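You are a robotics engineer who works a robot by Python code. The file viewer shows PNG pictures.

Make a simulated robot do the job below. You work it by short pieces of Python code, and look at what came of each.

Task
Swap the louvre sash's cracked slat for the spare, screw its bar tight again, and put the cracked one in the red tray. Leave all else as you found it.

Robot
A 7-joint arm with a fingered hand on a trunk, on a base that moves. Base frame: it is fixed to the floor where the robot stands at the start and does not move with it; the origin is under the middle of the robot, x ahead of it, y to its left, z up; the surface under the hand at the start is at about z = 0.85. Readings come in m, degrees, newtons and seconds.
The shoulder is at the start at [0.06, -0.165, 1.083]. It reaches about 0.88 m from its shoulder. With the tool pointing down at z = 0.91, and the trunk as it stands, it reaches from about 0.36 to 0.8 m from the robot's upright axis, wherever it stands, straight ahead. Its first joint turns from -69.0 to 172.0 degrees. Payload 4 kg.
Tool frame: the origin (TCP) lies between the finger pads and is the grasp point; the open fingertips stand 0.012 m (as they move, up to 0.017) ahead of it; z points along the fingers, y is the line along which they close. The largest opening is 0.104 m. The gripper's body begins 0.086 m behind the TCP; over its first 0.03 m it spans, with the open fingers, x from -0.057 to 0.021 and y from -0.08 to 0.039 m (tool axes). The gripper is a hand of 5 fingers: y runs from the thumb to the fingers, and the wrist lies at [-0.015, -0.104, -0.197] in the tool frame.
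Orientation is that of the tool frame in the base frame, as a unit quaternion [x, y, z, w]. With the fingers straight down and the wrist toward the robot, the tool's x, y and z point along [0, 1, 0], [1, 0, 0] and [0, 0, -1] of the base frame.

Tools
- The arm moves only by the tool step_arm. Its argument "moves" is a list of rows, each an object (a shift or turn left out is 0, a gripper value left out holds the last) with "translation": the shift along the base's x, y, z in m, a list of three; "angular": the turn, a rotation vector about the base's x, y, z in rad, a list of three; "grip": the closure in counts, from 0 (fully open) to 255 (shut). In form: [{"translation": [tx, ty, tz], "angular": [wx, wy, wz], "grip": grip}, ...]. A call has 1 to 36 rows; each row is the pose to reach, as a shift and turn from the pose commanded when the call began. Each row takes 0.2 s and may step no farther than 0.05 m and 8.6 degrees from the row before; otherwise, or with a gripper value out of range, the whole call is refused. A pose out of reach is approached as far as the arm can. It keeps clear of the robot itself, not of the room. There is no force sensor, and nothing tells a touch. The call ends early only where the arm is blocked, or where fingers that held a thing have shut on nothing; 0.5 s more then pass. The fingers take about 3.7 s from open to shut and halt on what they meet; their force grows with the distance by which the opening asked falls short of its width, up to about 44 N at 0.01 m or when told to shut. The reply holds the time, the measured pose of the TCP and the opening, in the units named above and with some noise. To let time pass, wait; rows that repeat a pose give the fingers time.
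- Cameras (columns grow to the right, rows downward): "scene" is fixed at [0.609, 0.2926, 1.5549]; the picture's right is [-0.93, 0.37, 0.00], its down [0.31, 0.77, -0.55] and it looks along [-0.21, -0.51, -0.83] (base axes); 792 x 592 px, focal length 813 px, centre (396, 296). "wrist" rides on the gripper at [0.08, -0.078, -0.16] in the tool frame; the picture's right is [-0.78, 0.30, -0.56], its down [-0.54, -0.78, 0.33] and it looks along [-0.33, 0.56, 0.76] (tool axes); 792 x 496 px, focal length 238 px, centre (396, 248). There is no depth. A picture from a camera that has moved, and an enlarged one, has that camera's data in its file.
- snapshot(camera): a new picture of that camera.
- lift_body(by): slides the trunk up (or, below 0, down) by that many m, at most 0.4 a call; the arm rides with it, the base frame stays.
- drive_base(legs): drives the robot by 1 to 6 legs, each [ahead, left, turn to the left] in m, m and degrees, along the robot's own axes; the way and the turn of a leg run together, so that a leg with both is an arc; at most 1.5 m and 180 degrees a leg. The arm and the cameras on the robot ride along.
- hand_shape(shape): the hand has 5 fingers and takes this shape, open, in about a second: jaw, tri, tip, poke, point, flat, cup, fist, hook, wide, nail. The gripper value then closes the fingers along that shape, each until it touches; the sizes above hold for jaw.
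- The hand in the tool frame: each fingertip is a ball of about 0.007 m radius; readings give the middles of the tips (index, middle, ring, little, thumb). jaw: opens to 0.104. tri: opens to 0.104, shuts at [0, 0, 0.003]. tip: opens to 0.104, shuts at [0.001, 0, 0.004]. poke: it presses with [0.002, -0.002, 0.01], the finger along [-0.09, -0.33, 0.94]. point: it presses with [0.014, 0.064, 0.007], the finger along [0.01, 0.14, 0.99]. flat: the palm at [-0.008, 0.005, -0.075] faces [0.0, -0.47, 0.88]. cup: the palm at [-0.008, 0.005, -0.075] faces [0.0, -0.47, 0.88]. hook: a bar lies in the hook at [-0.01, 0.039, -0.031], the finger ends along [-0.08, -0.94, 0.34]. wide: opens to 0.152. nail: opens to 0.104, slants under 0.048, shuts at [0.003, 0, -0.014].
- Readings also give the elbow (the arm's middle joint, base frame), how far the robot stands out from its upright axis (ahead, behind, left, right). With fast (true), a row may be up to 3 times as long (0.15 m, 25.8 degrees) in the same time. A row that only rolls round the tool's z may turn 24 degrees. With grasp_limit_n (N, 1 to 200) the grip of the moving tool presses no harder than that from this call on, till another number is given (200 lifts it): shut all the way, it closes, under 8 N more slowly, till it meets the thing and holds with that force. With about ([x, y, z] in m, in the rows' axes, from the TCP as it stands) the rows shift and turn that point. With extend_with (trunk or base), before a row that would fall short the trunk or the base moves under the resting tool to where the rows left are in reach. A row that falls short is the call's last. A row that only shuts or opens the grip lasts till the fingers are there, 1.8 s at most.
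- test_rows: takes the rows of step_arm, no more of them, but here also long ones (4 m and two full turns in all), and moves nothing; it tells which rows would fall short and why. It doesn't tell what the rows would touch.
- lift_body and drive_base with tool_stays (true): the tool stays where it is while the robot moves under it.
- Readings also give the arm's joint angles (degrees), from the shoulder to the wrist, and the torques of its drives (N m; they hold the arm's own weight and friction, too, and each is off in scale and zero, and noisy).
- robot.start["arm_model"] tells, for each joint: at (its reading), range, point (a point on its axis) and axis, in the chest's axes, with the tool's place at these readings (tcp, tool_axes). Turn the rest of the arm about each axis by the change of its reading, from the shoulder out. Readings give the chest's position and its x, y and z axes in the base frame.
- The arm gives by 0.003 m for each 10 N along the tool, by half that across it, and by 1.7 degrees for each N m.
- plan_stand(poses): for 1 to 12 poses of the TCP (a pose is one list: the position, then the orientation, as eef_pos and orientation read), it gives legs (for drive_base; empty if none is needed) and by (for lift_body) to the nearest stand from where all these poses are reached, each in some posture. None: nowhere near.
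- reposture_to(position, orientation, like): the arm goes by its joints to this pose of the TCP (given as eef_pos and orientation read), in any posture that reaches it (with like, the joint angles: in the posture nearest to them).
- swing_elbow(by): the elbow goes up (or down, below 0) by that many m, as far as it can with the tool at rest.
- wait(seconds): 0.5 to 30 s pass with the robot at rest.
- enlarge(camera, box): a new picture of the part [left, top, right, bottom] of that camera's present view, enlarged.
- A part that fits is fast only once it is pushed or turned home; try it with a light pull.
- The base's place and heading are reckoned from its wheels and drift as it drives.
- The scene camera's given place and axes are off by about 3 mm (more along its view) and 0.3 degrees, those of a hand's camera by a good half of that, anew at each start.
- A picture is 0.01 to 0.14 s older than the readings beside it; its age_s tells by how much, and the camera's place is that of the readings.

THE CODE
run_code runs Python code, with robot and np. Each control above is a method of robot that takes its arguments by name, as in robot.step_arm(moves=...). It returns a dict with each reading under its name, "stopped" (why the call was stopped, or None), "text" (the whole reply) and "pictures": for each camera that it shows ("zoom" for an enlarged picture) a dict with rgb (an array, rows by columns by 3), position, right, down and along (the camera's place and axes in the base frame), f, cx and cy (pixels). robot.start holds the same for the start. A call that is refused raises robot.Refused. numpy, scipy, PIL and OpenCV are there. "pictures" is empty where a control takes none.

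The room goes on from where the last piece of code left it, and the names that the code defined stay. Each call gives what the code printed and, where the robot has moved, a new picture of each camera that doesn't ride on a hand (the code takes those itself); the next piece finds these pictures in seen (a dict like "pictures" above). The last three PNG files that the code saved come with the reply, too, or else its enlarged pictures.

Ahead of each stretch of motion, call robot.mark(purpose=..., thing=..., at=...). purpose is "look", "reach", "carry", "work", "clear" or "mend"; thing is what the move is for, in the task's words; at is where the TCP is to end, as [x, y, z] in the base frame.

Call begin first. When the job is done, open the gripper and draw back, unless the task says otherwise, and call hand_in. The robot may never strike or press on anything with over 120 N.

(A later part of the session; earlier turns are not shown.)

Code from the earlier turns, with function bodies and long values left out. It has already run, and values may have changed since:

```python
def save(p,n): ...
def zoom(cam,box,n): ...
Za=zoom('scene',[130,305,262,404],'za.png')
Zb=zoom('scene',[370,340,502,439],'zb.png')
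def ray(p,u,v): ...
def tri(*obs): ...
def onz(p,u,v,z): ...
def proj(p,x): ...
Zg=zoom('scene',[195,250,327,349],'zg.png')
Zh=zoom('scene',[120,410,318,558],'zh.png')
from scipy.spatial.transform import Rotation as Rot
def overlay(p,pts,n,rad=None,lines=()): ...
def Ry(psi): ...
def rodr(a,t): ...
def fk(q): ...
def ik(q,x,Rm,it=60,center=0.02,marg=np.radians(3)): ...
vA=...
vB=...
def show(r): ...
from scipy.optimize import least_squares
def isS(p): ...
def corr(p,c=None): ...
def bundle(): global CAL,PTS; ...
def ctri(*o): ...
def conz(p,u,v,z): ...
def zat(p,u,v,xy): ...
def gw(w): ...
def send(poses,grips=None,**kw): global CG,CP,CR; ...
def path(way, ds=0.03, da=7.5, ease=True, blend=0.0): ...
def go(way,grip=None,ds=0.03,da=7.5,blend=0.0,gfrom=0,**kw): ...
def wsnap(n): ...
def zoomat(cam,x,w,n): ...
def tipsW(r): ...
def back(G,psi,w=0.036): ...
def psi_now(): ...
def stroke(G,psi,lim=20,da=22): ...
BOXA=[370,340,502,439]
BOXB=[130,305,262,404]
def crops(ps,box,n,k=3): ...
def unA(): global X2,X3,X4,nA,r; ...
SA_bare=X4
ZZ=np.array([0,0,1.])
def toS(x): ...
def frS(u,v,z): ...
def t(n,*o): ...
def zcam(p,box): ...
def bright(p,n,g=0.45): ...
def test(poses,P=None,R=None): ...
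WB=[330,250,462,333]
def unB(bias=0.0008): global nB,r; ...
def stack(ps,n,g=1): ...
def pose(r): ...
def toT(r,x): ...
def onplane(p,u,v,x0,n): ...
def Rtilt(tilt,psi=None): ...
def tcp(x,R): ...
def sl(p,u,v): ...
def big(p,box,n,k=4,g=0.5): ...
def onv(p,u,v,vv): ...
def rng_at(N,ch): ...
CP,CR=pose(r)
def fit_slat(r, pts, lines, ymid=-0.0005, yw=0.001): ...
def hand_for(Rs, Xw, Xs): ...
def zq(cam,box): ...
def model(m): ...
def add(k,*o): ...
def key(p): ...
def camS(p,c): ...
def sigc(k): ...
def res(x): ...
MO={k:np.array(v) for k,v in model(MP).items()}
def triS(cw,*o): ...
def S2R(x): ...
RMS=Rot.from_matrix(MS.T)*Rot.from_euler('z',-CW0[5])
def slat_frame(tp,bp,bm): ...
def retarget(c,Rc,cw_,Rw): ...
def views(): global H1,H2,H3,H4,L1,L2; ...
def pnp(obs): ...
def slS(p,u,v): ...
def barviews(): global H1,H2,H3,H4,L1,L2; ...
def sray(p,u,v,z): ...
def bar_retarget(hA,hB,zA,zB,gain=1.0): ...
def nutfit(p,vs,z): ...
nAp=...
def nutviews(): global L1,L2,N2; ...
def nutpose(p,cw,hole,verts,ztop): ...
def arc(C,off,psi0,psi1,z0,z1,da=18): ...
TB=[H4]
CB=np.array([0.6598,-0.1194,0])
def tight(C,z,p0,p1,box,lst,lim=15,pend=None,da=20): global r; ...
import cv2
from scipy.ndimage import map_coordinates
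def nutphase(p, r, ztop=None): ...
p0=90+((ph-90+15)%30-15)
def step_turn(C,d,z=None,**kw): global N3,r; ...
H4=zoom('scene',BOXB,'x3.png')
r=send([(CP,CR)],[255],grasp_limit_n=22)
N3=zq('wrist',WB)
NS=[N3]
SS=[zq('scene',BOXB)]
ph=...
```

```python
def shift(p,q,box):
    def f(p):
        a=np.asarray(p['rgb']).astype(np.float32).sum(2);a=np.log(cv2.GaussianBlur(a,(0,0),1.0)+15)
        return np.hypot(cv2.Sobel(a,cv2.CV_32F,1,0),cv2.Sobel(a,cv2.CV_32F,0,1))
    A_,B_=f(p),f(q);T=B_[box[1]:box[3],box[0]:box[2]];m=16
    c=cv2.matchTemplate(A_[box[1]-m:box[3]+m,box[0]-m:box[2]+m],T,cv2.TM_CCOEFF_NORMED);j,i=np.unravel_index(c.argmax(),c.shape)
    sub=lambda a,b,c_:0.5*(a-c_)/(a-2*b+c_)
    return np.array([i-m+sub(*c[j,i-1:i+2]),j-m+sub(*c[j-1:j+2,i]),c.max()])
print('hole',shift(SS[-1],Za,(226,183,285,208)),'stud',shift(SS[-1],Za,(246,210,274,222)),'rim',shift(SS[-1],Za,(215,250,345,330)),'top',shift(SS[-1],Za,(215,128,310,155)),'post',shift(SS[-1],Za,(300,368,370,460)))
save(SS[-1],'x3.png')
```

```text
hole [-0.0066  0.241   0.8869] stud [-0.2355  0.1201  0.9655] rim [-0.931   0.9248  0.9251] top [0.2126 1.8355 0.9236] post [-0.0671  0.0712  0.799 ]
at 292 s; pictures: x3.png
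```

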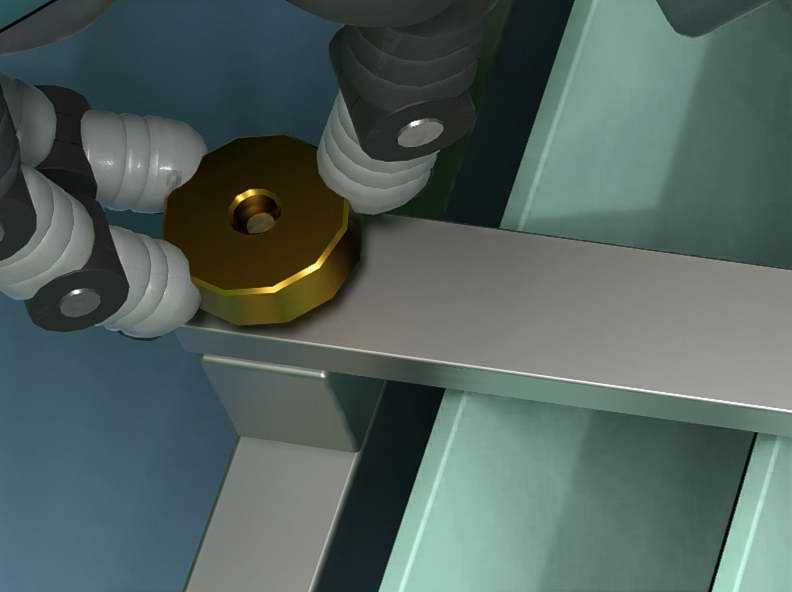

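```python
a=psi_now();ps=arc(CB,(0.0003,-0.0005),a,a-22,CP[2],CP[2],da=6)
r=send(ps,[255]*len(ps),grasp_limit_n=34);print(r['fingertips'])
N3=zoom('wrist',WB,'x2.png');p2=nutphase(N3,r,0.9395);print('nut turned',(ph-p2+5)%30-5);ph=p2
SS.append(zoom('scene',BOXB,'x3.png'));print('hole',shift(SS[-1],Za,(226,183,285,208)),'post',shift(SS[-1],Za,(300,368,370,460)))
```

```text
t 293.6 pos [0.6584, -0.1248, 0.9373] psi -30.5 z [ 0.0002 -0.0045 -1.    ] w 0.0119 stopped None
  q [116.4, 59.3, -117.5, 93.1, 68.2, -68.7, 68.5] tau [16.49, -8.65, 10.4, -0.28, -0.5, 2.11, 0.4] elbow [0.2742, -0.2218, 1.1602] chest [0.0423, 0.2236, 1.0848]
!!! t: 293.6
eef_pos: [0.6584, -0.1248, 0.9373]
orientation: [0.868, 0.496, -0.001, 0.002]
gripper_width: 0.0119
shape: tri
fingertips: [[0.0099, 0.0171, 0.0042], [-0.0098, 0.0028, -0.001], [-0.0252, -0.0038, -0.066], [-0.0369, -0.006, -0.0706], [-0.0066, -0.0127, 0.0]]
joint angles: [116.4, 59.3, -117.5, 93.1, 68.2, -68.7, 68.5]
joint torques: [16.49, -8.65, 10.4, -0.28, -0.5, 2.11, 0.4]
elbow: [0.2742, -0.2218, 1.1602]
joints allow a turn about the tool's z of: [120.0, -130.0]
trunk travel left (down, up): [-0.578, 0.332]
robot x, y, heading: [0.0392, 0.2281, -0.1]
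stands out: [0.665, 0.24, 0.24, 0.528]
chest position: [0.0423, 0.2236, 1.0848]
chest axes: [[1.0, -0.0034, -0.001], [0.0035, 1.0, 0.0045], [0.001, -0.0045, 1.0]]
[[0.0099, 0.0171, 0.0042], [-0.0098, 0.0028, -0.001], [-0.0252, -0.0038, -0.066], [-0.0369, -0.006, -0.0706], [-0.0066, -0.0127, 0.0]]
nut centre [ 0.6602 -0.1335] apothem 0.0106 flats 17.8 rel. to hand -11.7 cost 1.31 73
nut turned -4.56263776426934
Traceback (most recent call last):
  File "code97", line 4, in <module>
    SS.append(zoom('scene',BOXB,'x3.png'));print('hole',shift(SS[-1],Za,(226,183,285,208)),'post',shift(SS[-1],Za,(300,368,370,460)))
                                                        ~~~~~^^^^^^^^^^^^^^^^^^^^^^^^^^^^^
  File "code96", line 8, in shift
    return np.array([i-m+sub(*c[j,i-1:i+2]),j-m+sub(*c[j-1:j+2,i]),c.max()])
                                                ~~~^^^^^^^^^^^^^^^
TypeError: shift.<locals>.<lambda>() missing 1 required positional argument: 'c_'
at 294 s; pictures: scene, x2.png, x3.png
```

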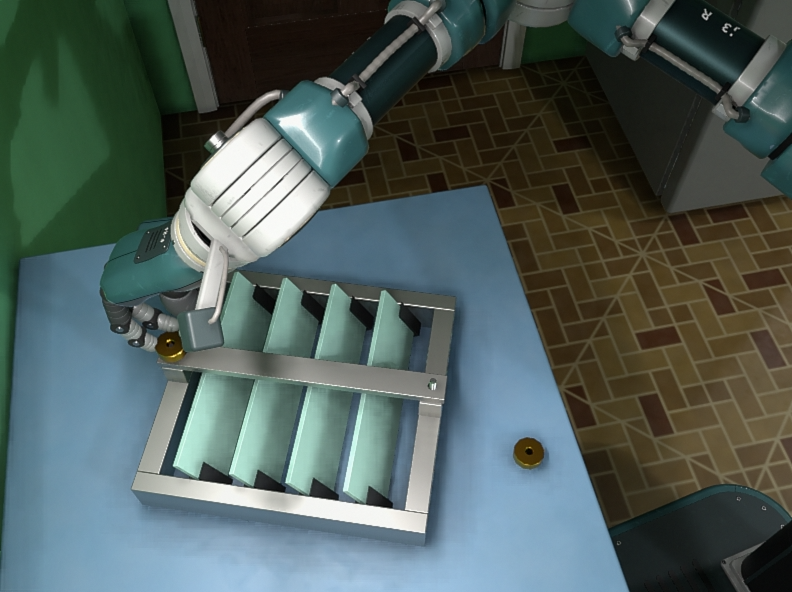

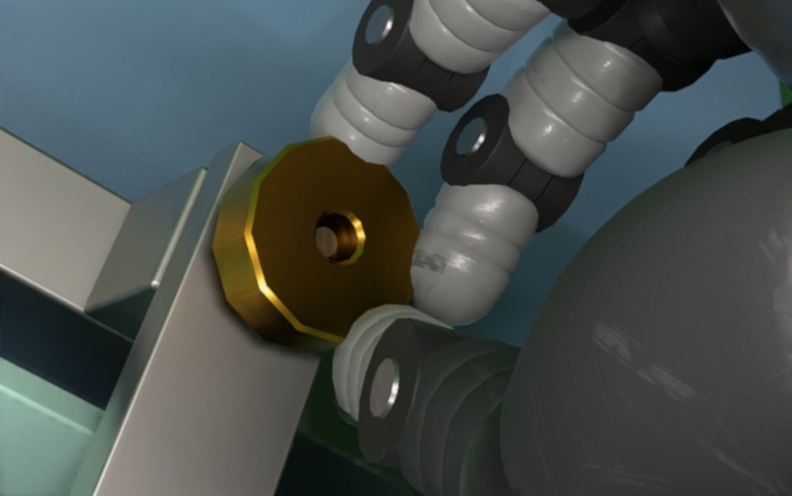

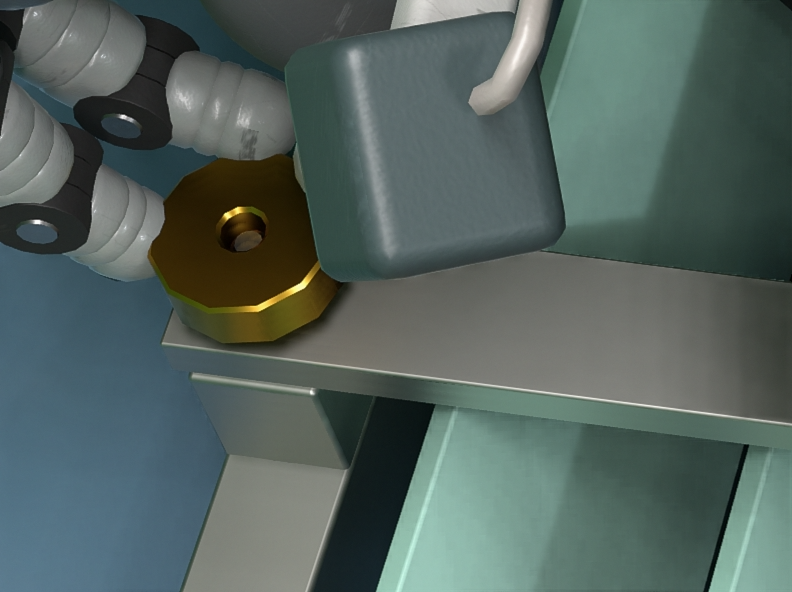

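```python
robot.mark(purpose='clear',thing='far nut of the bar',at=(CP+[0,0,0.045]).tolist())
r=send([(CP,CR)],[gw(0.044)]);print(r['fingertips'])
PA=np.array([nAp[0],nAp[1],0.8645]);psA=58.7
way=[(CP+[0,0,0.025],CR,0.015),(CP+[-0.02,0.012,0.05],Ry(-22)),(PA+[0.01,-0.005,0.115],Ry(psA)),(PA+[0,0,0.016],Ry(psA),0.025)]
print(test([w[:2] for w in way])['text'])
robot.mark(purpose='reach',thing='near nut of the bar',at=PA.tolist())
r=go(way,blend=1.0,da=8)
X2=zq('wrist',WB);SB2=zq('scene',BOXB);Zh2=zq('scene',[120,410,318,558]);Zg2=zq('scene',[195,250,327,349]);SA2=zq('scene',BOXA)
stack([X2,SB2],'s1.png',0.8);stack([Zh2,Zg2],'s2.png');save(SA2,'s3.png')
```

```text
t 295.4 pos [0.6597, -0.1204, 0.9398] psi -30.0 z [ 0.001  -0.0017 -1.    ] w 0.0432 stopped None
  q [116.4, 59.1, -117.3, 93.1, 68.6, -68.6, 68.1] tau [15.07, -5.16, 8.26, -1.5, -0.68, 0.17, 0.04] elbow [0.2734, -0.2164, 1.1616] chest [0.0434, 0.2251, 1.0841]
[[0.0086, 0.0302, 0.0041], [-0.0088, 0.0293, 0.004], [-0.0253, -0.0072, -0.056], [-0.0374, -0.0085, -0.062], [-0.0001, -0.0296, 0.003]]
every row is in reach
fingertips at the last pose, as now bent (base frame): [[0.401, 0.097, 0.876], [0.416, 0.087, 0.876], [0.411, 0.047, 0.936], [0.42, 0.04, 0.942], [0.378, 0.041, 0.877]]
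t 300.2 pos [0.3952, 0.0669, 0.8795] psi 58.7 z [-0.0003  0.0063 -1.    ] w 0.0431 stopped None
  q [108.9, 85.0, -110.9, 139.3, 93.3, -50.4, -6.3] tau [6.63, -3.37, 6.35, 0.0, 0.0, 0.67, 0.09] elbow [0.1508, -0.2737, 1.0927] chest [0.0436, 0.2252, 1.0825]
at 300 s; pictures: scene, s1.png, s2.png, s3.png
```

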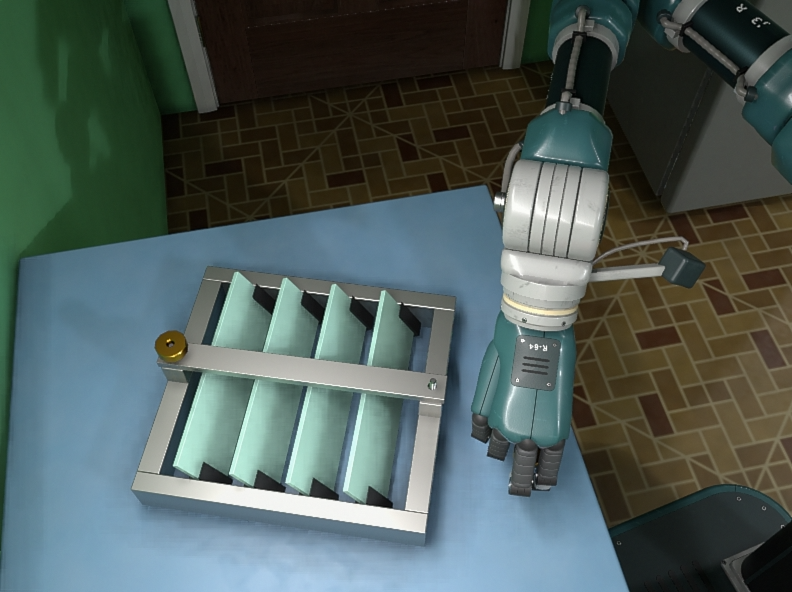

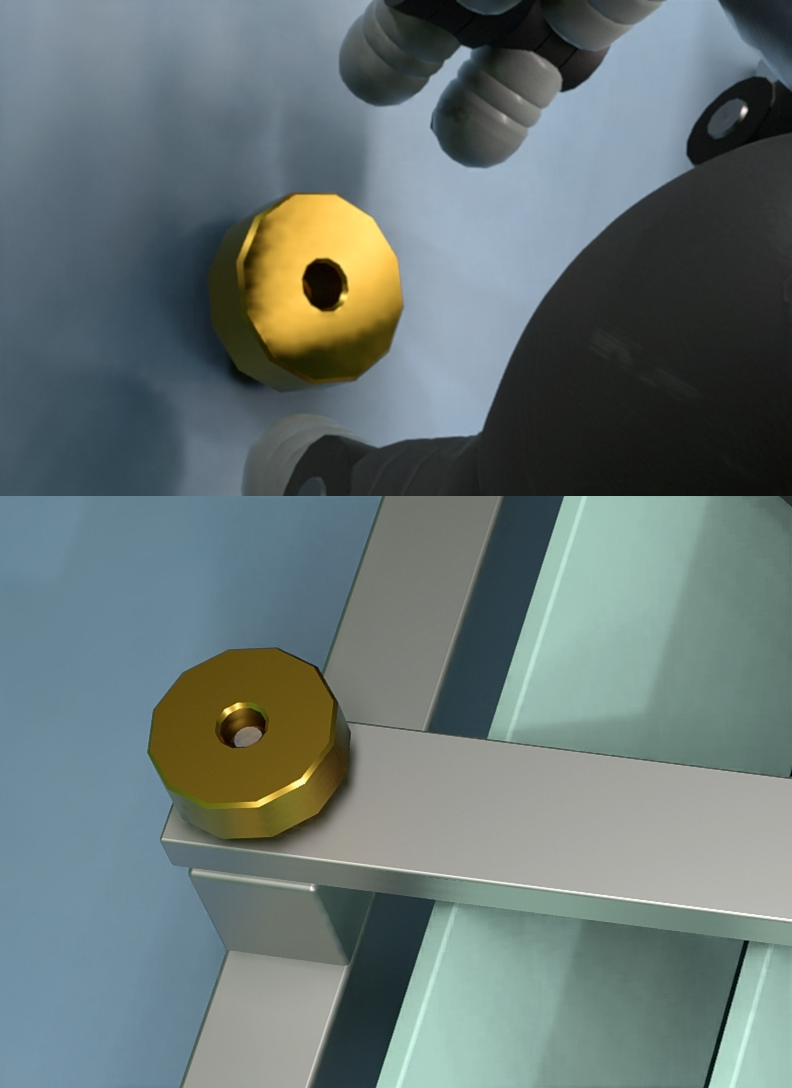

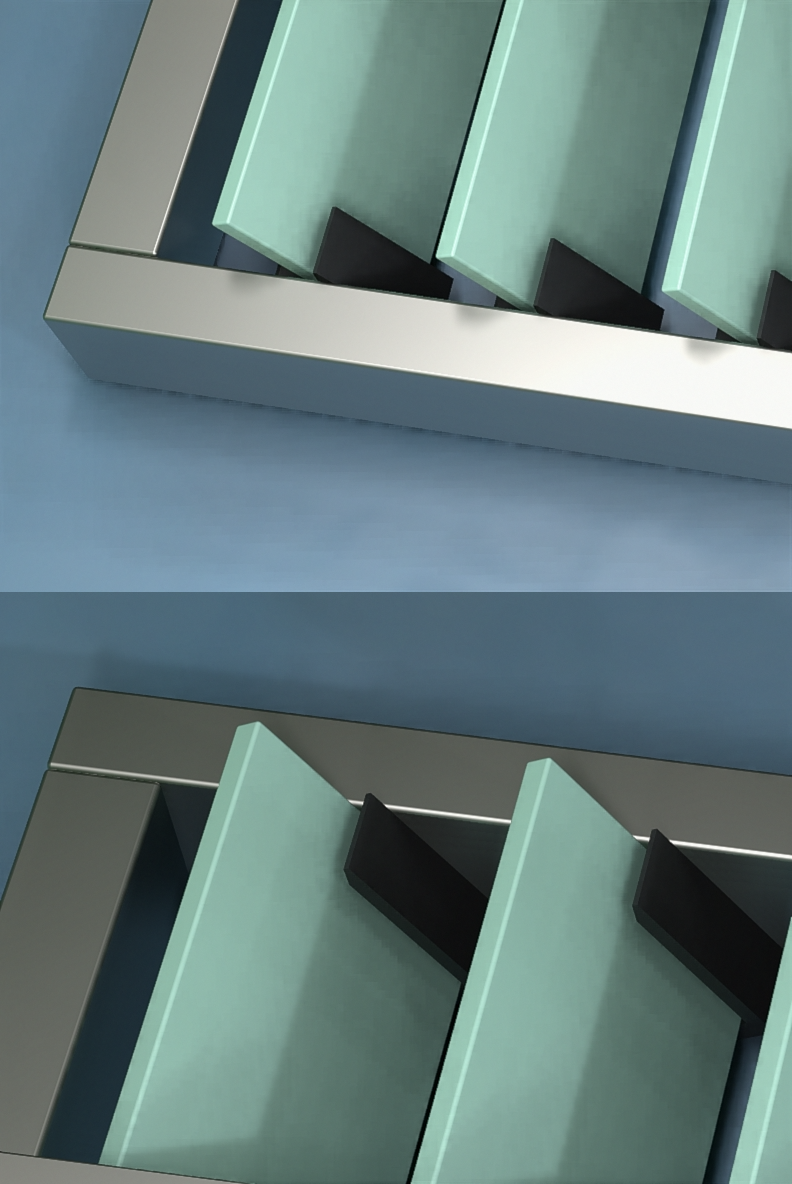

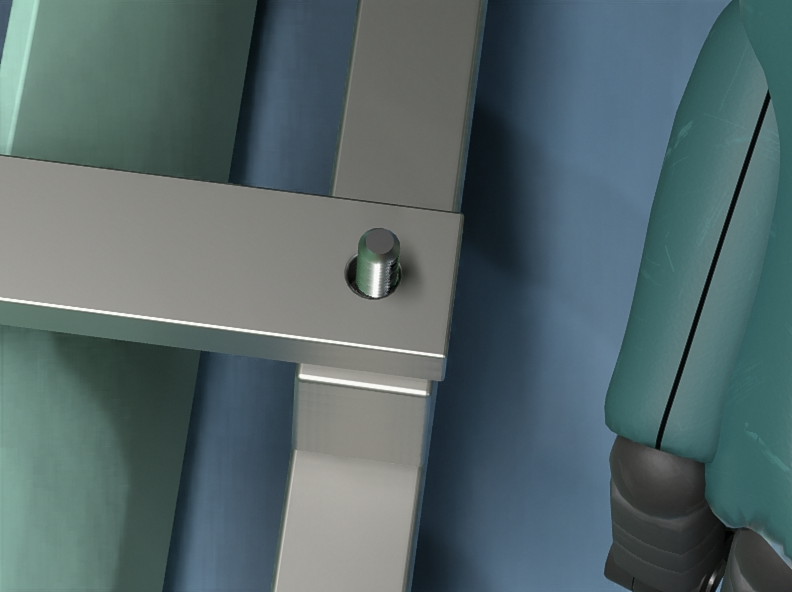

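```python
old=np.array([sray(SA_bare,386,240,0.9353),sray(Za,255,209,0.9394),sray(Zh,47,302,0.8908),sray(Zg,95,81,0.8908)])
new=np.array([sray(SA2,379,241,0.9353),sray(SB2,242,228,0.9394),sray(Zh2,44,318,0.8908),sray(Zg2,76,95,0.8908)])
co,cn=old.mean(0),new.mean(0);zo=(old-co)[:,0]+1j*(old-co)[:,1];zn=(new-cn)[:,0]+1j*(new-cn)[:,1];th=np.angle((zn*zo.conj()).sum());print(np.degrees(th),new-old)
MO0=dict(MO);MO={k:Rot.from_euler('z',th).apply(v-co)+cn for k,v in MO0.items()}
nutfit(SB2,[(276,151),(317,171),(338,209),(334,253),(305,290),(258,311),(208,312),(167,292),(148,255),(153,213),(183,176),(229,153)],0.9394);nutfit(Za,vB,0.9394);nutfit(Zb,vA,0.9394)
GA=S2R(MO['studA']);GA[2]=0.939;print(GA)
x=conz(X2,325,284,0.8657);Pm,_=pose(r);print(x,Pm,CP)
PAg=np.array([CP[0]+x[0]-Pm[0],CP[1]+x[1]-Pm[1],0.8648]);print(PAg)
r=go([(PAg,Ry(psA))],ds=0.007)
r=send([(CP,CR)],[255],grasp_limit_n=15);print(r['fingertips'])
N1=zq('wrist',WB);rN1=r
robot.mark(purpose='carry',thing='near nut of the bar',at=(GA+[0,0,0.004]).tolist())
zpre=0.9353+0.005+(PAg[2]-0.8507)
way=[(PAg+[0,0,0.012],Ry(psA),0.007),([PAg[0],PAg[1],0.96],Ry(85),0.022),([GA[0]-0.004,GA[1]+0.004,0.972],Ry(146),0.022),([GA[0],GA[1],zpre],Ry(150),0.007)]
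print(test([w[:2] for w in way]+[(GA,Ry(a)) for a in (150,100,50,0,-45,-90)])['text'])
r=go(way,blend=0.8,da=8);print(r['fingertips'])
nutviews();stack([N1,N2],'s1.png',0.55)
```

```text
0.7246875909902109 [[ 0.0009  0.0003  0.    ]
 [ 0.0008  0.0034  0.    ]
 [-0.0007  0.0034  0.    ]
 [ 0.0022  0.0033  0.    ]]
[0.2333 0.0037 0.9394] [ 0.6629 -0.1164  0.9395] 0.014042640485995524 flats at 10.273755394525578
[0.2323 0.0005 0.9394] [ 0.6605 -0.1186  0.9395] 0.014082736090865924 flats at 13.10043948271179
[-0.0002  0.0005  0.9394] [0.4613 0.0012 0.9395] 0.014159213291291295 flats at 14.85066129572049
[0.462  0.0005 0.939 ]
[0.3926 0.0672 0.8657] [0.3952 0.0669 0.8795] [0.3933 0.0667 0.8805]
[0.3907 0.067  0.8648]
t 301.2 pos [0.391, 0.0672, 0.8642] psi 58.8 z [-0.0003  0.0063 -1.    ] w 0.0431 stopped None
  q [106.6, 85.3, -112.3, 139.7, 90.4, -48.3, -6.3] tau [6.78, -2.07, 6.35, 0.77, -0.09, 0.76, 0.07] elbow [0.1467, -0.2731, 1.0883] chest [0.0435, 0.2252, 1.0825]
t 303.0 pos [0.3909, 0.0671, 0.8641] psi 58.7 z [-0.0003  0.0063 -1.    ] w 0.0191 stopped None
  q [106.6, 85.3, -112.3, 139.7, 90.4, -48.3, -6.3] tau [6.79, -2.87, 6.55, 0.68, 0.01, 0.72, 0.05] elbow [0.1467, -0.2731, 1.0883] chest [0.0435, 0.2252, 1.0825]
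[[0.0089, 0.0136, 0.0036], [-0.0084, 0.0174, 0.0044], [-0.0254, -0.0072, -0.0614], [-0.0348, -0.0074, -0.0673], [-0.0012, -0.0188, 0.0026]]
every row is in reach
fingertips at the last pose, as now bent (base frame): [[0.471, -0.014, 0.934], [0.453, -0.017, 0.934], [0.437, 0.007, 0.999], [0.426, 0.007, 1.005], [0.461, 0.019, 0.935]]
t 306.9 pos [0.4629, 0.0014, 0.9525] psi 149.9 z [-0.0047  0.0042 -1.    ] w 0.0191 stopped None
  q [106.2, 57.4, -100.4, 95.5, 134.1, -105.4, -106.9] tau [13.96, -2.58, 7.47, -1.27, 0.56, -0.29, 0.11] elbow [0.2925, -0.2115, 1.1359] chest [0.0441, 0.2251, 1.0837]
[[0.009, 0.0147, 0.0045], [-0.0084, 0.0174, 0.0044], [-0.0244, -0.0054, -0.0651], [-0.037, -0.0062, -0.0702], [-0.0009, -0.0186, 0.0031]]
at 307 s; pictures: scene, ww.png, s1.png
```

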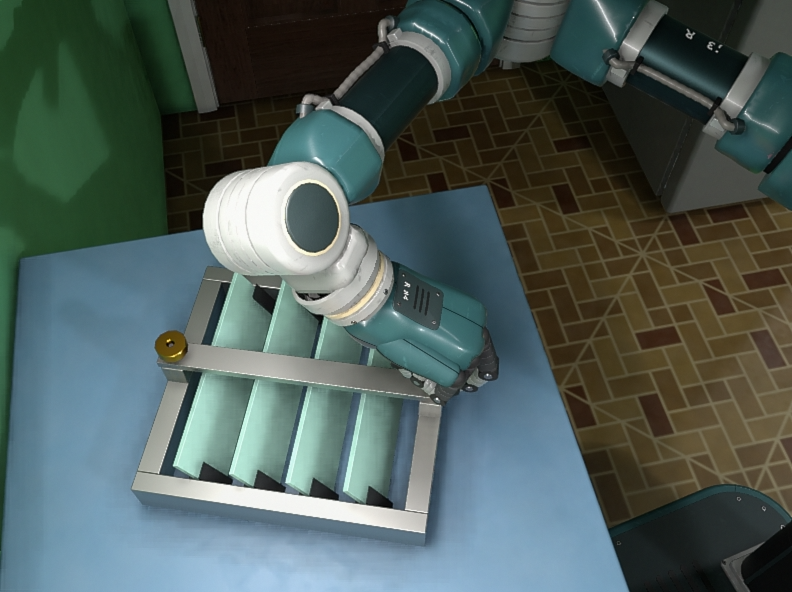

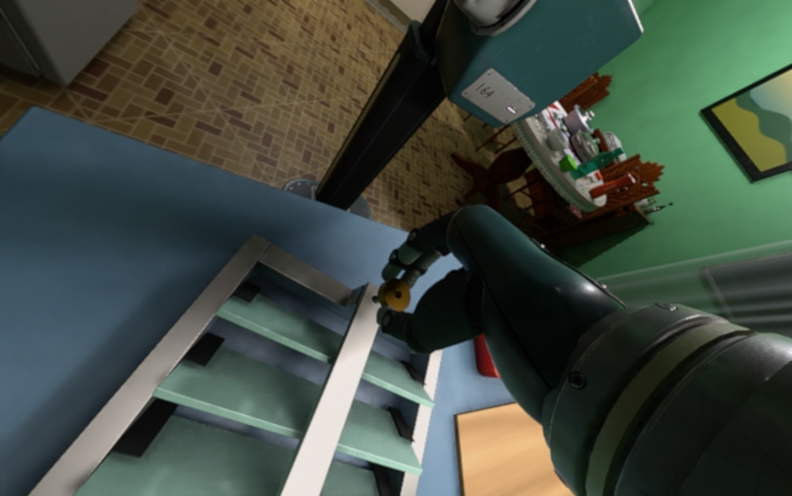

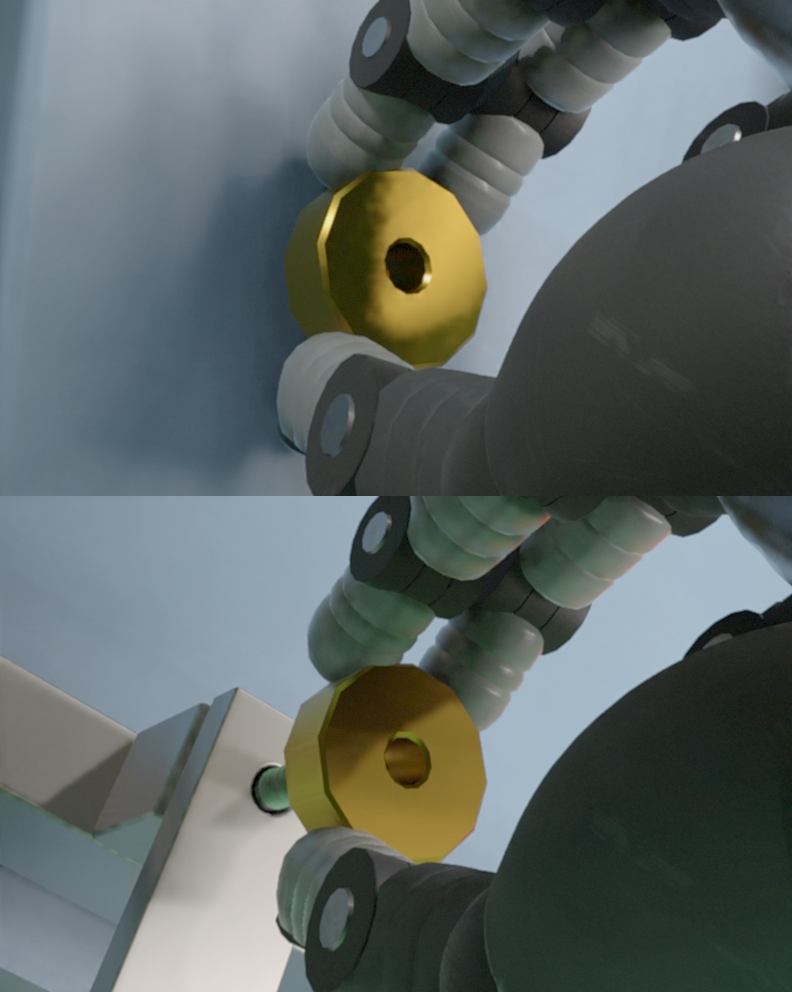

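```python
L1=zq('wrist',[200,220,332,303]);L2=zq('wrist',[340,330,472,413]);stack([L1,L2],'s1.png',0.6)
```

```text
at 307 s; pictures: s1.png
```

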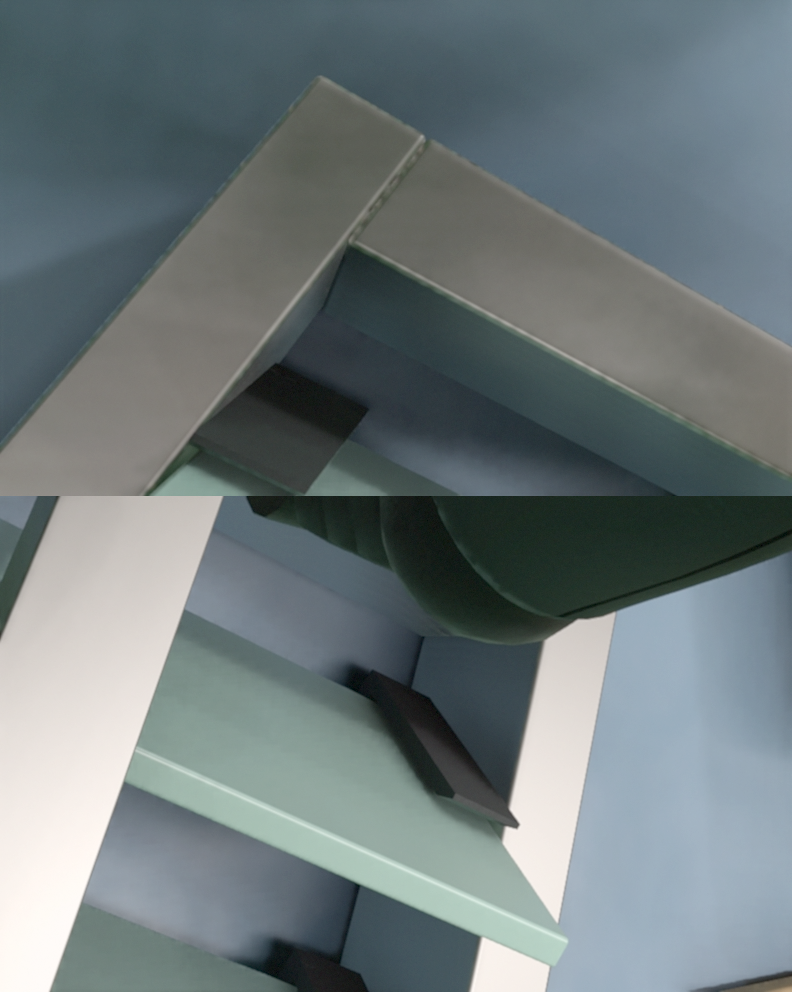

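```python
MO['barAm']=sray(SA2,463,214,0.924);MO['holeA']=sray(SA2,374,275,0.9243)
MO['c1p_out']=Rot.from_euler('z',th).apply(MO0['cp_out']-[0.096,0,0]-co)+cn
cw=pnp([('fr_mn',L1,320,75),('in_mn',L1,352,242),('barAm',N2,237,192),('holeA',N2,273,293),('c1p_out',L2,519,328)])
q=camS(N2,cw);zt=q['position'][2]-(corr(N1)['position'][2]-0.8657)-0.0002;print(zt)
x=nutpose(N2,cw,(408,264),[(318,243),(333,195),(369,168),(415,168),(453,194),(479,233),(487,282),(473,333),(440,365),(324,295)],zt)
c0=onz(q,408,264,zt);print(c0,MO['studA'],toT(r,onplane(N2,408,264,pose(r)[0]+[0,0,0.0014],ZZ)))
```

```text
pnp [-0.0013  0.0052 -0.0003 -0.0039 -0.0021  0.0043] [-0.1  1.5 -0.3 -0.1  0.5 -2.   1.5 -0.1 -2.6  0.3]
0.9558732678610667
nut top [0.0007 0.0038 0.9552] tilt [-0.1626  0.8535] flats at 0.7 rms 1.4
[0.0011 0.0036 0.9559] [0.0008 0.0003 0.9353] [-0.0036  0.0013 -0.0014]
at 307 s; pictures: none, as the robot has not moved
```

```python
p=CP+RMS.apply([-0.0001,-0.0034,0]);p1=p-[0,0,0.002];p2=p.copy();p2[2]=CP[2]-(0.9555-0.9435)-0.0008
r=send([(p-[0,0,0.0008],CR),(p1,CR)]+[(p1+(p2-p1)*f,CR) for f in (0.2,0.45,0.75,1.0)]);print(r['fingertips'],CP)
N3=zq('wrist',WB);H4=zq('scene',BOXA);stack([N3,H4],'s1.png',0.6)
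```

```text
t 308.6 pos [0.4612, -0.0015, 0.9399] psi 149.9 z [-0.0065  0.0032 -1.    ] w 0.0194 stopped None
  q [104.6, 58.2, -100.5, 96.1, 132.8, -104.5, -107.8] tau [14.83, -0.49, 7.61, -1.13, -0.03, -0.88, 0.11] elbow [0.2913, -0.2169, 1.1273] chest [0.0446, 0.2263, 1.0845]
[[0.009, 0.0147, 0.0045], [-0.0084, 0.0174, 0.0044], [-0.0244, -0.0054, -0.0651], [-0.037, -0.0062, -0.0702], [-0.0009, -0.0186, 0.0031]] [ 0.4602 -0.0023  0.9416]
at 309 s; pictures: scene, s1.png
```

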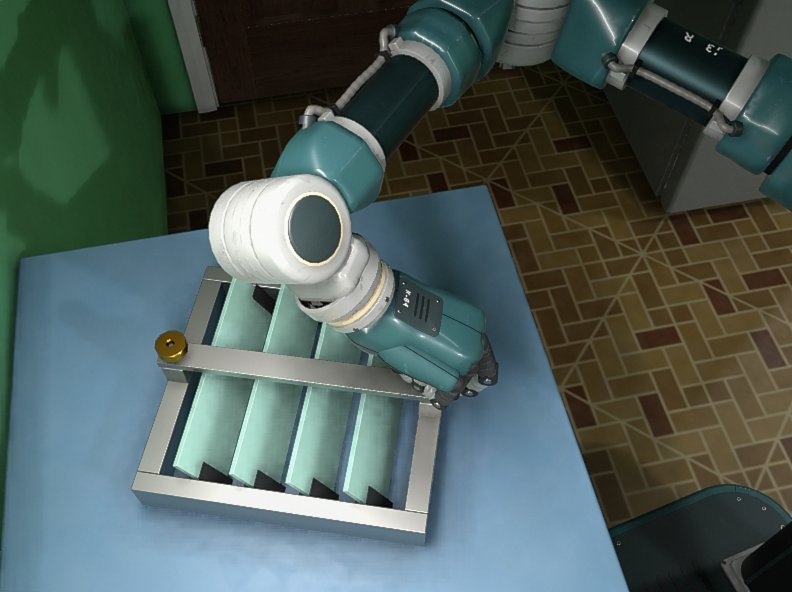

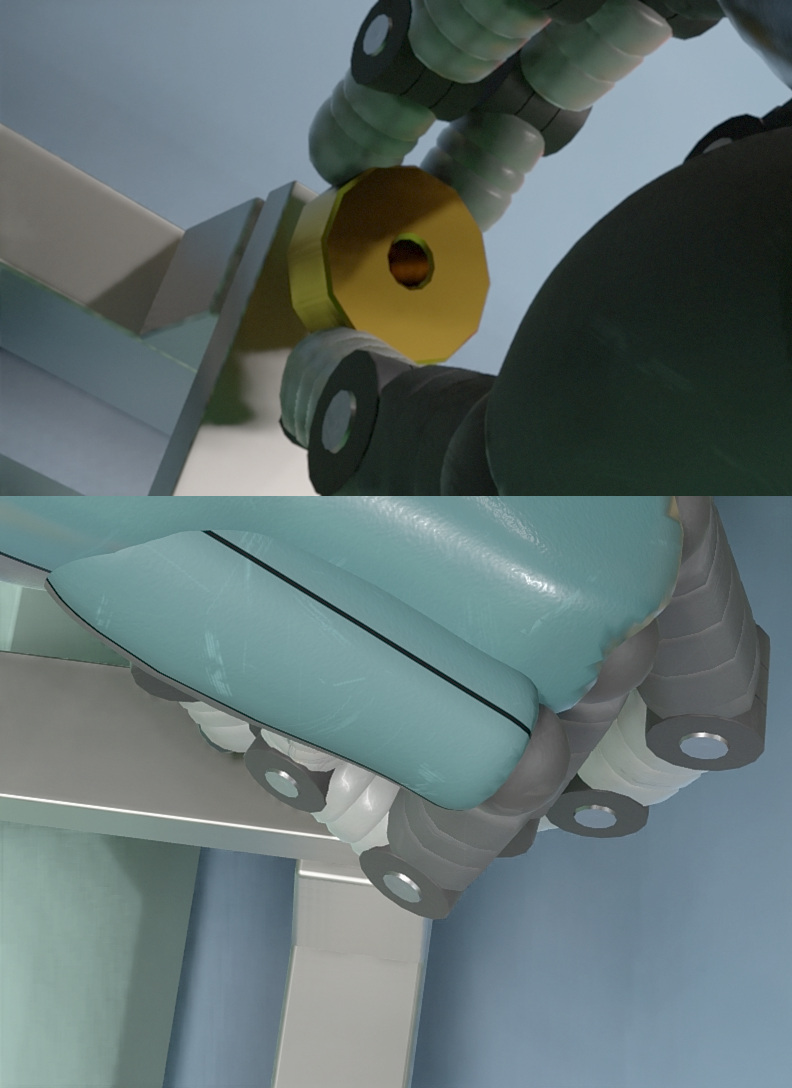

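```python
off=(-0.0033,0.0002);CA=CP+CR.apply([*off,0]);print(CA,GA);CA=(CA+GA)/2
robot.mark(purpose='work',thing='near nut of the bar',at=GA.tolist())
try: r=send(arc(CA,off,150,-90,CP[2],CP[2]-0.0008,da=15))
except robot.Refused as e:
    print(e);r=send(arc(CA,off,150,-90,CP[2],CP[2]-0.0008,da=8.3))
print(r['fingertips'])
N3=zq('wrist',WB);H4=zq('scene',BOXA);stack([N3,H4],'s1.png',0.6);TA=[H4]
```

```text
[0.4616 0.0006 0.9416] [0.462  0.0005 0.939 ]
t 312.6 pos [0.4657, -0.0002, 0.9405] psi -90.1 z [ 0.002 -0.008 -1.   ] w 0.0184 stopped None
  q [125.8, 45.4, -122.0, 122.1, 94.1, -108.2, 156.8] tau [14.54, -3.66, 6.53, -3.41, -1.35, -1.18, 0.24] elbow [0.3116, -0.1683, 1.2211] chest [0.0417, 0.2263, 1.0836]
[[0.0087, 0.0131, 0.0035], [-0.0084, 0.0174, 0.0044], [-0.0244, -0.0054, -0.0651], [-0.037, -0.0062, -0.0702], [-0.0027, -0.0197, 0.003]]
at 313 s; pictures: scene, s1.png
```

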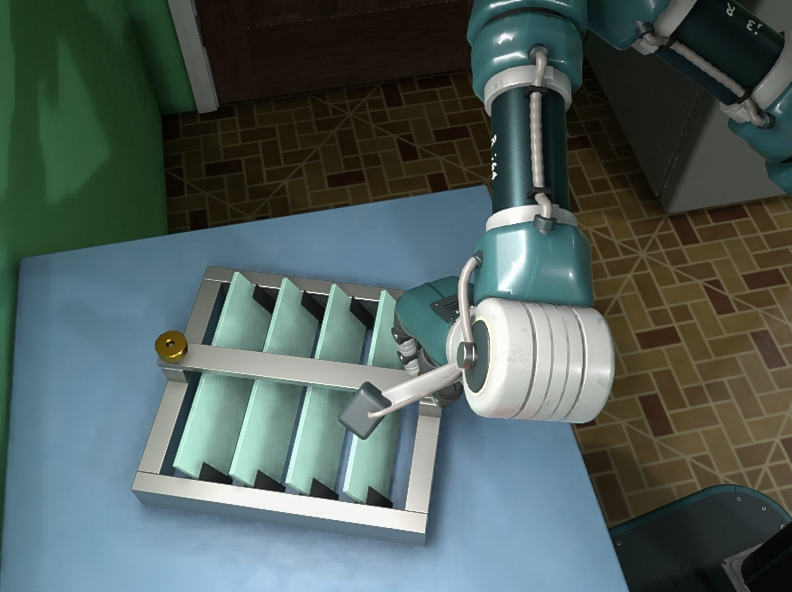

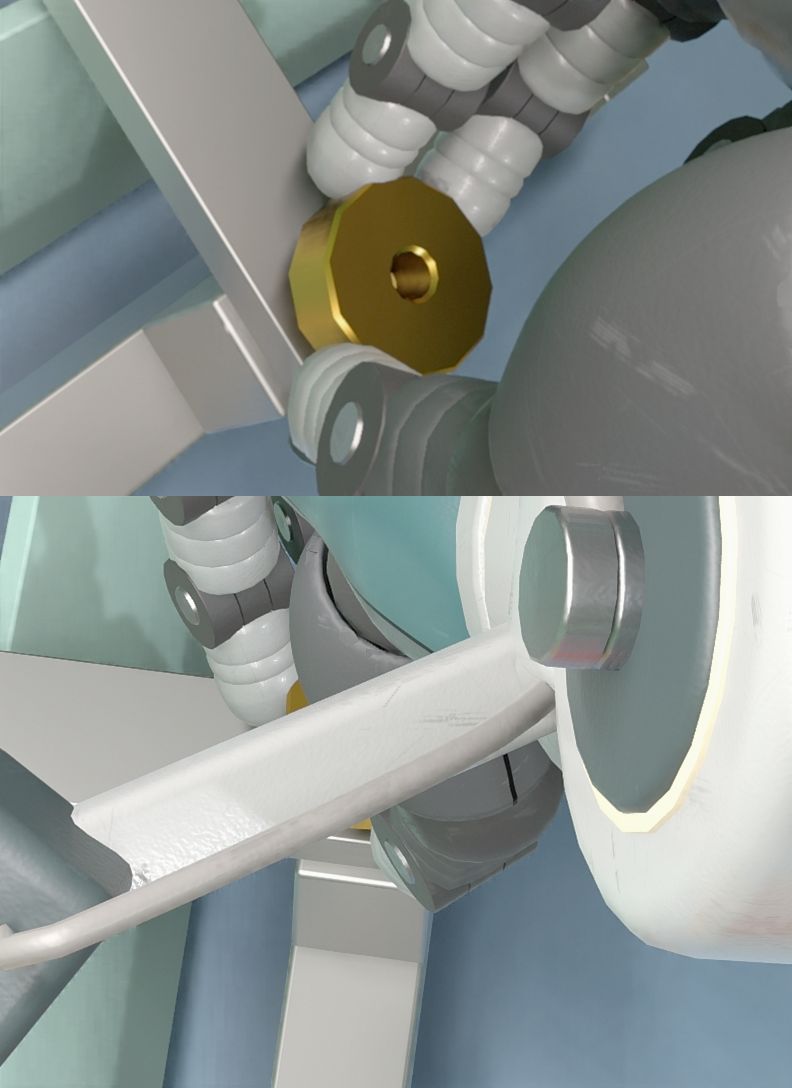

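```python
CA=np.array([0.4619,0.0003,0]);NS=[N3]
for i in range(4):
    tight(CA,0.9388+0.0034-0.00066*i,152,-88,BOXA,TA);NS.append(zq('wrist',WB));nutphase(NS[-1],r,0.9396+0.0028-0.00066*i)
    if np.linalg.norm(np.array(r['eef_pos'])-CP)>0.004:break
crops(NS,(240,120,520,400),'cs.png',1)
```

```text
Traceback (most recent call last):
  File "code104", line 3, in <module>
    tight(CA,0.9388+0.0034-0.00066*i,152,-88,BOXA,TA);NS.append(zq('wrist',WB));nutphase(NS[-1],r,0.9396+0.0028-0.00066*i)
    ~~~~~^^^^^^^^^^^^^^^^^^^^^^^^^^^^^^^^^^^^^^^^^^^^
  File "code91", line 5, in tight
    r=send([(CP,CR)]+arc(C,(0.0003,-0.0005),psi_now(),p0,CP[2],z,da=22),[gw(0.036)]+[None]*35);assert not r['stopped']
  File "code14", line 18, in send
    r=robot.step_arm(moves=rows,**kw)
Refused: row 2 steps farther than a row can; nothing moved
at 313 s; pictures: scene
```

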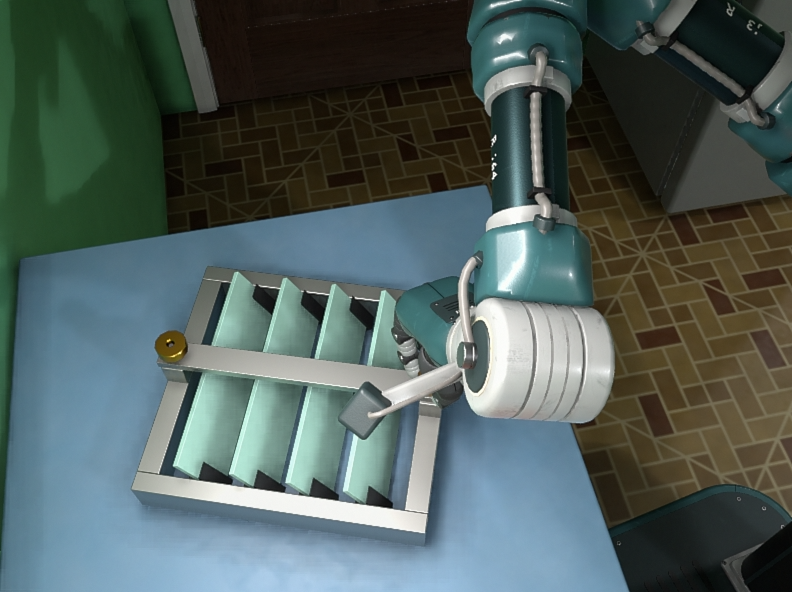

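```python
def tight(C,z,p0,p1,box,lst,lim=15,pend=None,da=20):
    global r
    a=psi_now();first=arc(C,(0.0003,-0.0005),a,a+6,CP[2],CP[2])[-1]
    r=send([(CP,CR),first]+arc(C,(0.0003,-0.0005),a+6,p0,CP[2],z,da=22),[gw(0.036)]+[None]*35);assert not r['stopped']
    pe=p1 if pend is None else pend
    r=send([(CP,CR)]+arc(C,(0.0003,-0.0005),p0,pe,z,z-0.001*abs(pe-p0)/360-0.0002,da=da),[255]+[None]*35,grasp_limit_n=lim);print(r['fingertips']);assert not r['stopped']
    lst.append(zq('scene',box))
for i in range(4):
    tight(CA,0.9388+0.0034-0.00066*i,152,-88,BOXA,TA);NS.append(zq('wrist',WB));nutphase(NS[-1],r,0.9396+0.0028-0.00066*i)
    if np.linalg.norm(np.array(r['eef_pos'])-CP)>0.004:break
crops(NS,(240,120,520,400),'cs.png',1)
```

```text
t 316.8 pos [0.4633, -0.0008, 0.942] psi 152.1 z [-0.0055  0.0014 -1.    ] w 0.0358 stopped None
  q [113.6, 55.6, -113.0, 95.6, 136.5, -101.5, -113.1] tau [13.93, -3.84, 7.5, -1.5, 0.46, -0.43, 0.1] elbow [0.2941, -0.2049, 1.161] chest [0.0432, 0.2258, 1.0841]
t 320.9 pos [0.4624, 0.0008, 0.9403] psi -87.8 z [ 0.01    0.0002 -1.    ] w 0.0187 stopped None
  q [126.1, 46.6, -121.5, 123.9, 92.7, -107.9, 155.5] tau [13.83, -2.51, 6.37, -3.23, -1.27, -1.48, 0.2] elbow [0.3042, -0.1698, 1.2181] chest [0.0429, 0.2259, 1.0848]
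[[0.0072, 0.0144, 0.0027], [-0.0091, 0.016, 0.0038], [-0.0247, -0.0038, -0.0658], [-0.0373, -0.0051, -0.0707], [-0.0008, -0.0189, 0.0033]]
nut centre [0.4619 0.002 ] apothem 0.0127 flats 6.7 rel. to hand 4.6 cost 0.70 171
t 325.9 pos [0.4633, 0.0018, 0.9414] psi 152.2 z [-0.0014  0.0062 -1.    ] w 0.0364 stopped None
  q [113.5, 55.7, -112.9, 95.9, 136.4, -101.2, -113.2] tau [14.76, -2.81, 7.68, -0.98, 0.57, -0.42, 0.09] elbow [0.2951, -0.2101, 1.1595] chest [0.0443, 0.2257, 1.0834]
t 329.9 pos [0.4622, -0.0002, 0.9396] psi -87.7 z [ 0.008   0.0002 -1.    ] w 0.0203 stopped None
  q [126.1, 46.5, -121.8, 124.1, 92.7, -107.7, 155.7] tau [13.13, -2.73, 5.75, -2.91, -0.75, -1.36, 0.14] elbow [0.3042, -0.174, 1.2197] chest [0.0427, 0.2255, 1.0841]
[[0.0084, 0.0151, 0.0037], [-0.0091, 0.0161, 0.0041], [-0.0245, -0.0044, -0.0656], [-0.0366, -0.0049, -0.071], [0.0003, -0.0192, 0.0032]]
nut centre [0.463 0.002] apothem 0.0136 flats 8.3 rel. to hand 6.0 cost 0.67 171
t 334.1 pos [0.4625, -0.0003, 0.9399] psi 152.1 z [-0.0027  0.0007 -1.    ] w 0.0368 stopped None
  q [113.5, 55.8, -112.8, 96.1, 136.2, -101.3, -113.0] tau [13.9, -3.83, 7.32, -1.48, 0.51, -0.38, 0.09] elbow [0.2946, -0.2088, 1.158] chest [0.0435, 0.2251, 1.0835]
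t 338.3 pos [0.4618, 0.0015, 0.9387] psi -87.5 z [ 0.012   0.0003 -0.9999] w 0.0202 stopped None
  q [125.7, 46.9, -121.2, 124.2, 92.3, -107.8, 155.6] tau [12.24, -3.33, 5.86, -2.74, -0.77, -0.87, 0.18] elbow [0.3059, -0.1733, 1.2186] chest [0.0422, 0.2277, 1.0832]
[[0.009, 0.0165, 0.0034], [-0.0093, 0.0165, 0.0023], [-0.0247, -0.0039, -0.0657], [-0.0373, -0.0048, -0.0709], [0.0005, -0.0189, 0.0024]]
nut centre [0.4634 0.0021] apothem 0.0136 flats 9.1 rel. to hand 6.6 cost 0.64 171
t 342.5 pos [0.4618, 0.0016, 0.9383] psi 152.2 z [-0.0065  0.0031 -1.    ] w 0.0356 stopped None
  q [113.1, 55.7, -112.5, 95.9, 136.3, -101.5, -112.9] tau [14.74, -3.74, 7.32, -1.48, 0.49, -0.41, 0.12] elbow [0.2918, -0.21, 1.1554] chest [0.0437, 0.2254, 1.0835]
t 346.6 pos [0.4606, 0.0016, 0.9374] psi -87.7 z [ 0.006   0.0001 -1.    ] w 0.02 stopped None
  q [126.0, 46.5, -121.8, 124.0, 92.7, -107.6, 155.7] tau [13.47, -3.54, 6.24, -3.0, -0.9, -1.33, 0.16] elbow [0.3054, -0.1742, 1.2174] chest [0.0425, 0.2267, 1.0833]
[[0.0085, 0.0156, 0.0037], [-0.0084, 0.0156, 0.0042], [-0.0243, -0.0044, -0.0648], [-0.0371, -0.0063, -0.0693], [-0.0005, -0.0192, 0.0027]]
nut centre [0.4629 0.002 ] apothem 0.0136 flats 9.2 rel. to hand 6.9 cost 0.47 171
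at 347 s; pictures: scene, cs.png
```

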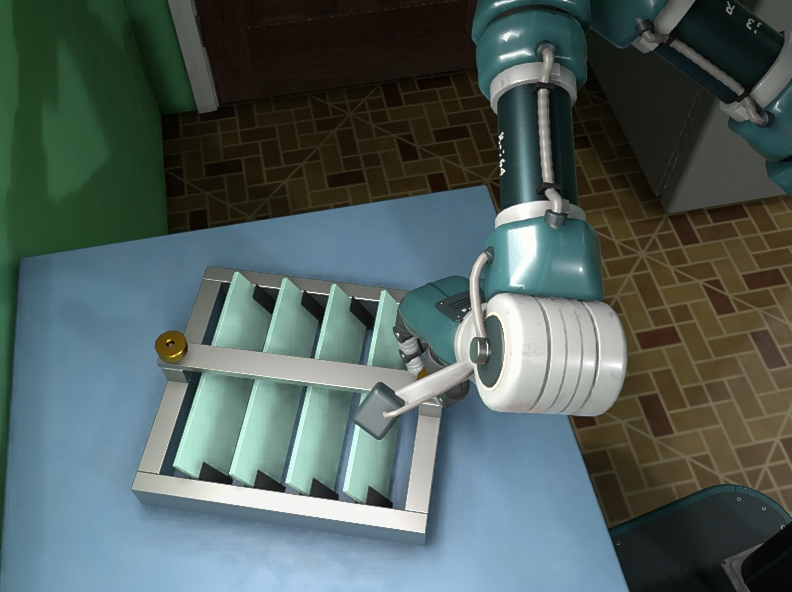

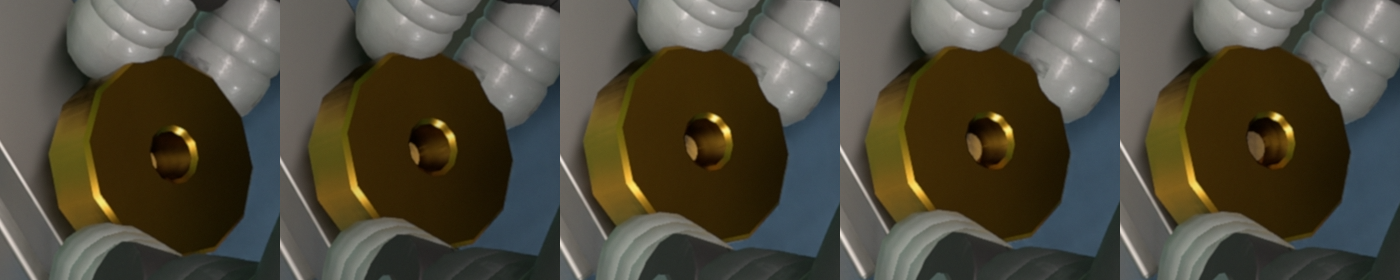

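```python
tight(CA,0.9396,158,-88,BOXA,TA,lim=20,pend=-30,da=18)
N3=zq('wrist',WB);ph=nutphase(N3,r,0.9398)
print('hole',shift(TA[-1],Zb,(358,198,416,226)),'stud',shift(TA[-1],Zb,(372,226,402,238)),'post',shift(TA[-1],Zb,(295,440,440,475)))
crops([TA[-1],Zb],(340,185,430,265),'cr.png',6);save(TA[-1],'x3.png')
```

```text
t 350.9 pos [0.4609, 0.0012, 0.9374] psi 158.0 z [-0.0061  0.0055 -1.    ] w 0.0364 stopped None
  q [112.4, 54.5, -111.9, 95.6, 135.1, -103.8, -117.2] tau [14.45, -3.59, 7.13, -1.51, 0.51, -0.45, 0.09] elbow [0.2988, -0.2056, 1.1569] chest [0.0437, 0.2252, 1.0824]
t 354.9 pos [0.4616, 0.0021, 0.9369] psi -29.8 z [ 0.0069  0.004  -1.    ] w 0.019 stopped None
  q [128.0, 67.5, -119.8, 139.6, 66.4, -89.0, 100.0] tau [10.99, -5.54, 7.16, -4.02, -1.85, -0.62, 0.14] elbow [0.218, -0.2446, 1.1682] chest [0.0427, 0.2257, 1.0848]
[[0.009, 0.0145, 0.0027], [-0.0099, 0.0159, 0.0039], [-0.0249, -0.005, -0.0652], [-0.0371, -0.005, -0.0698], [-0.0008, -0.0182, 0.0031]]
nut centre [0.461  0.0037] apothem 0.0138 flats 2.8 rel. to hand 2.6 cost 0.68 171
hole [-6.9075 -0.0694  0.7676] stud [-6.3137  0.8968  0.9187] post [-6.0811  1.2027  0.9084]
at 355 s; pictures: scene, cr.png, x3.png
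```

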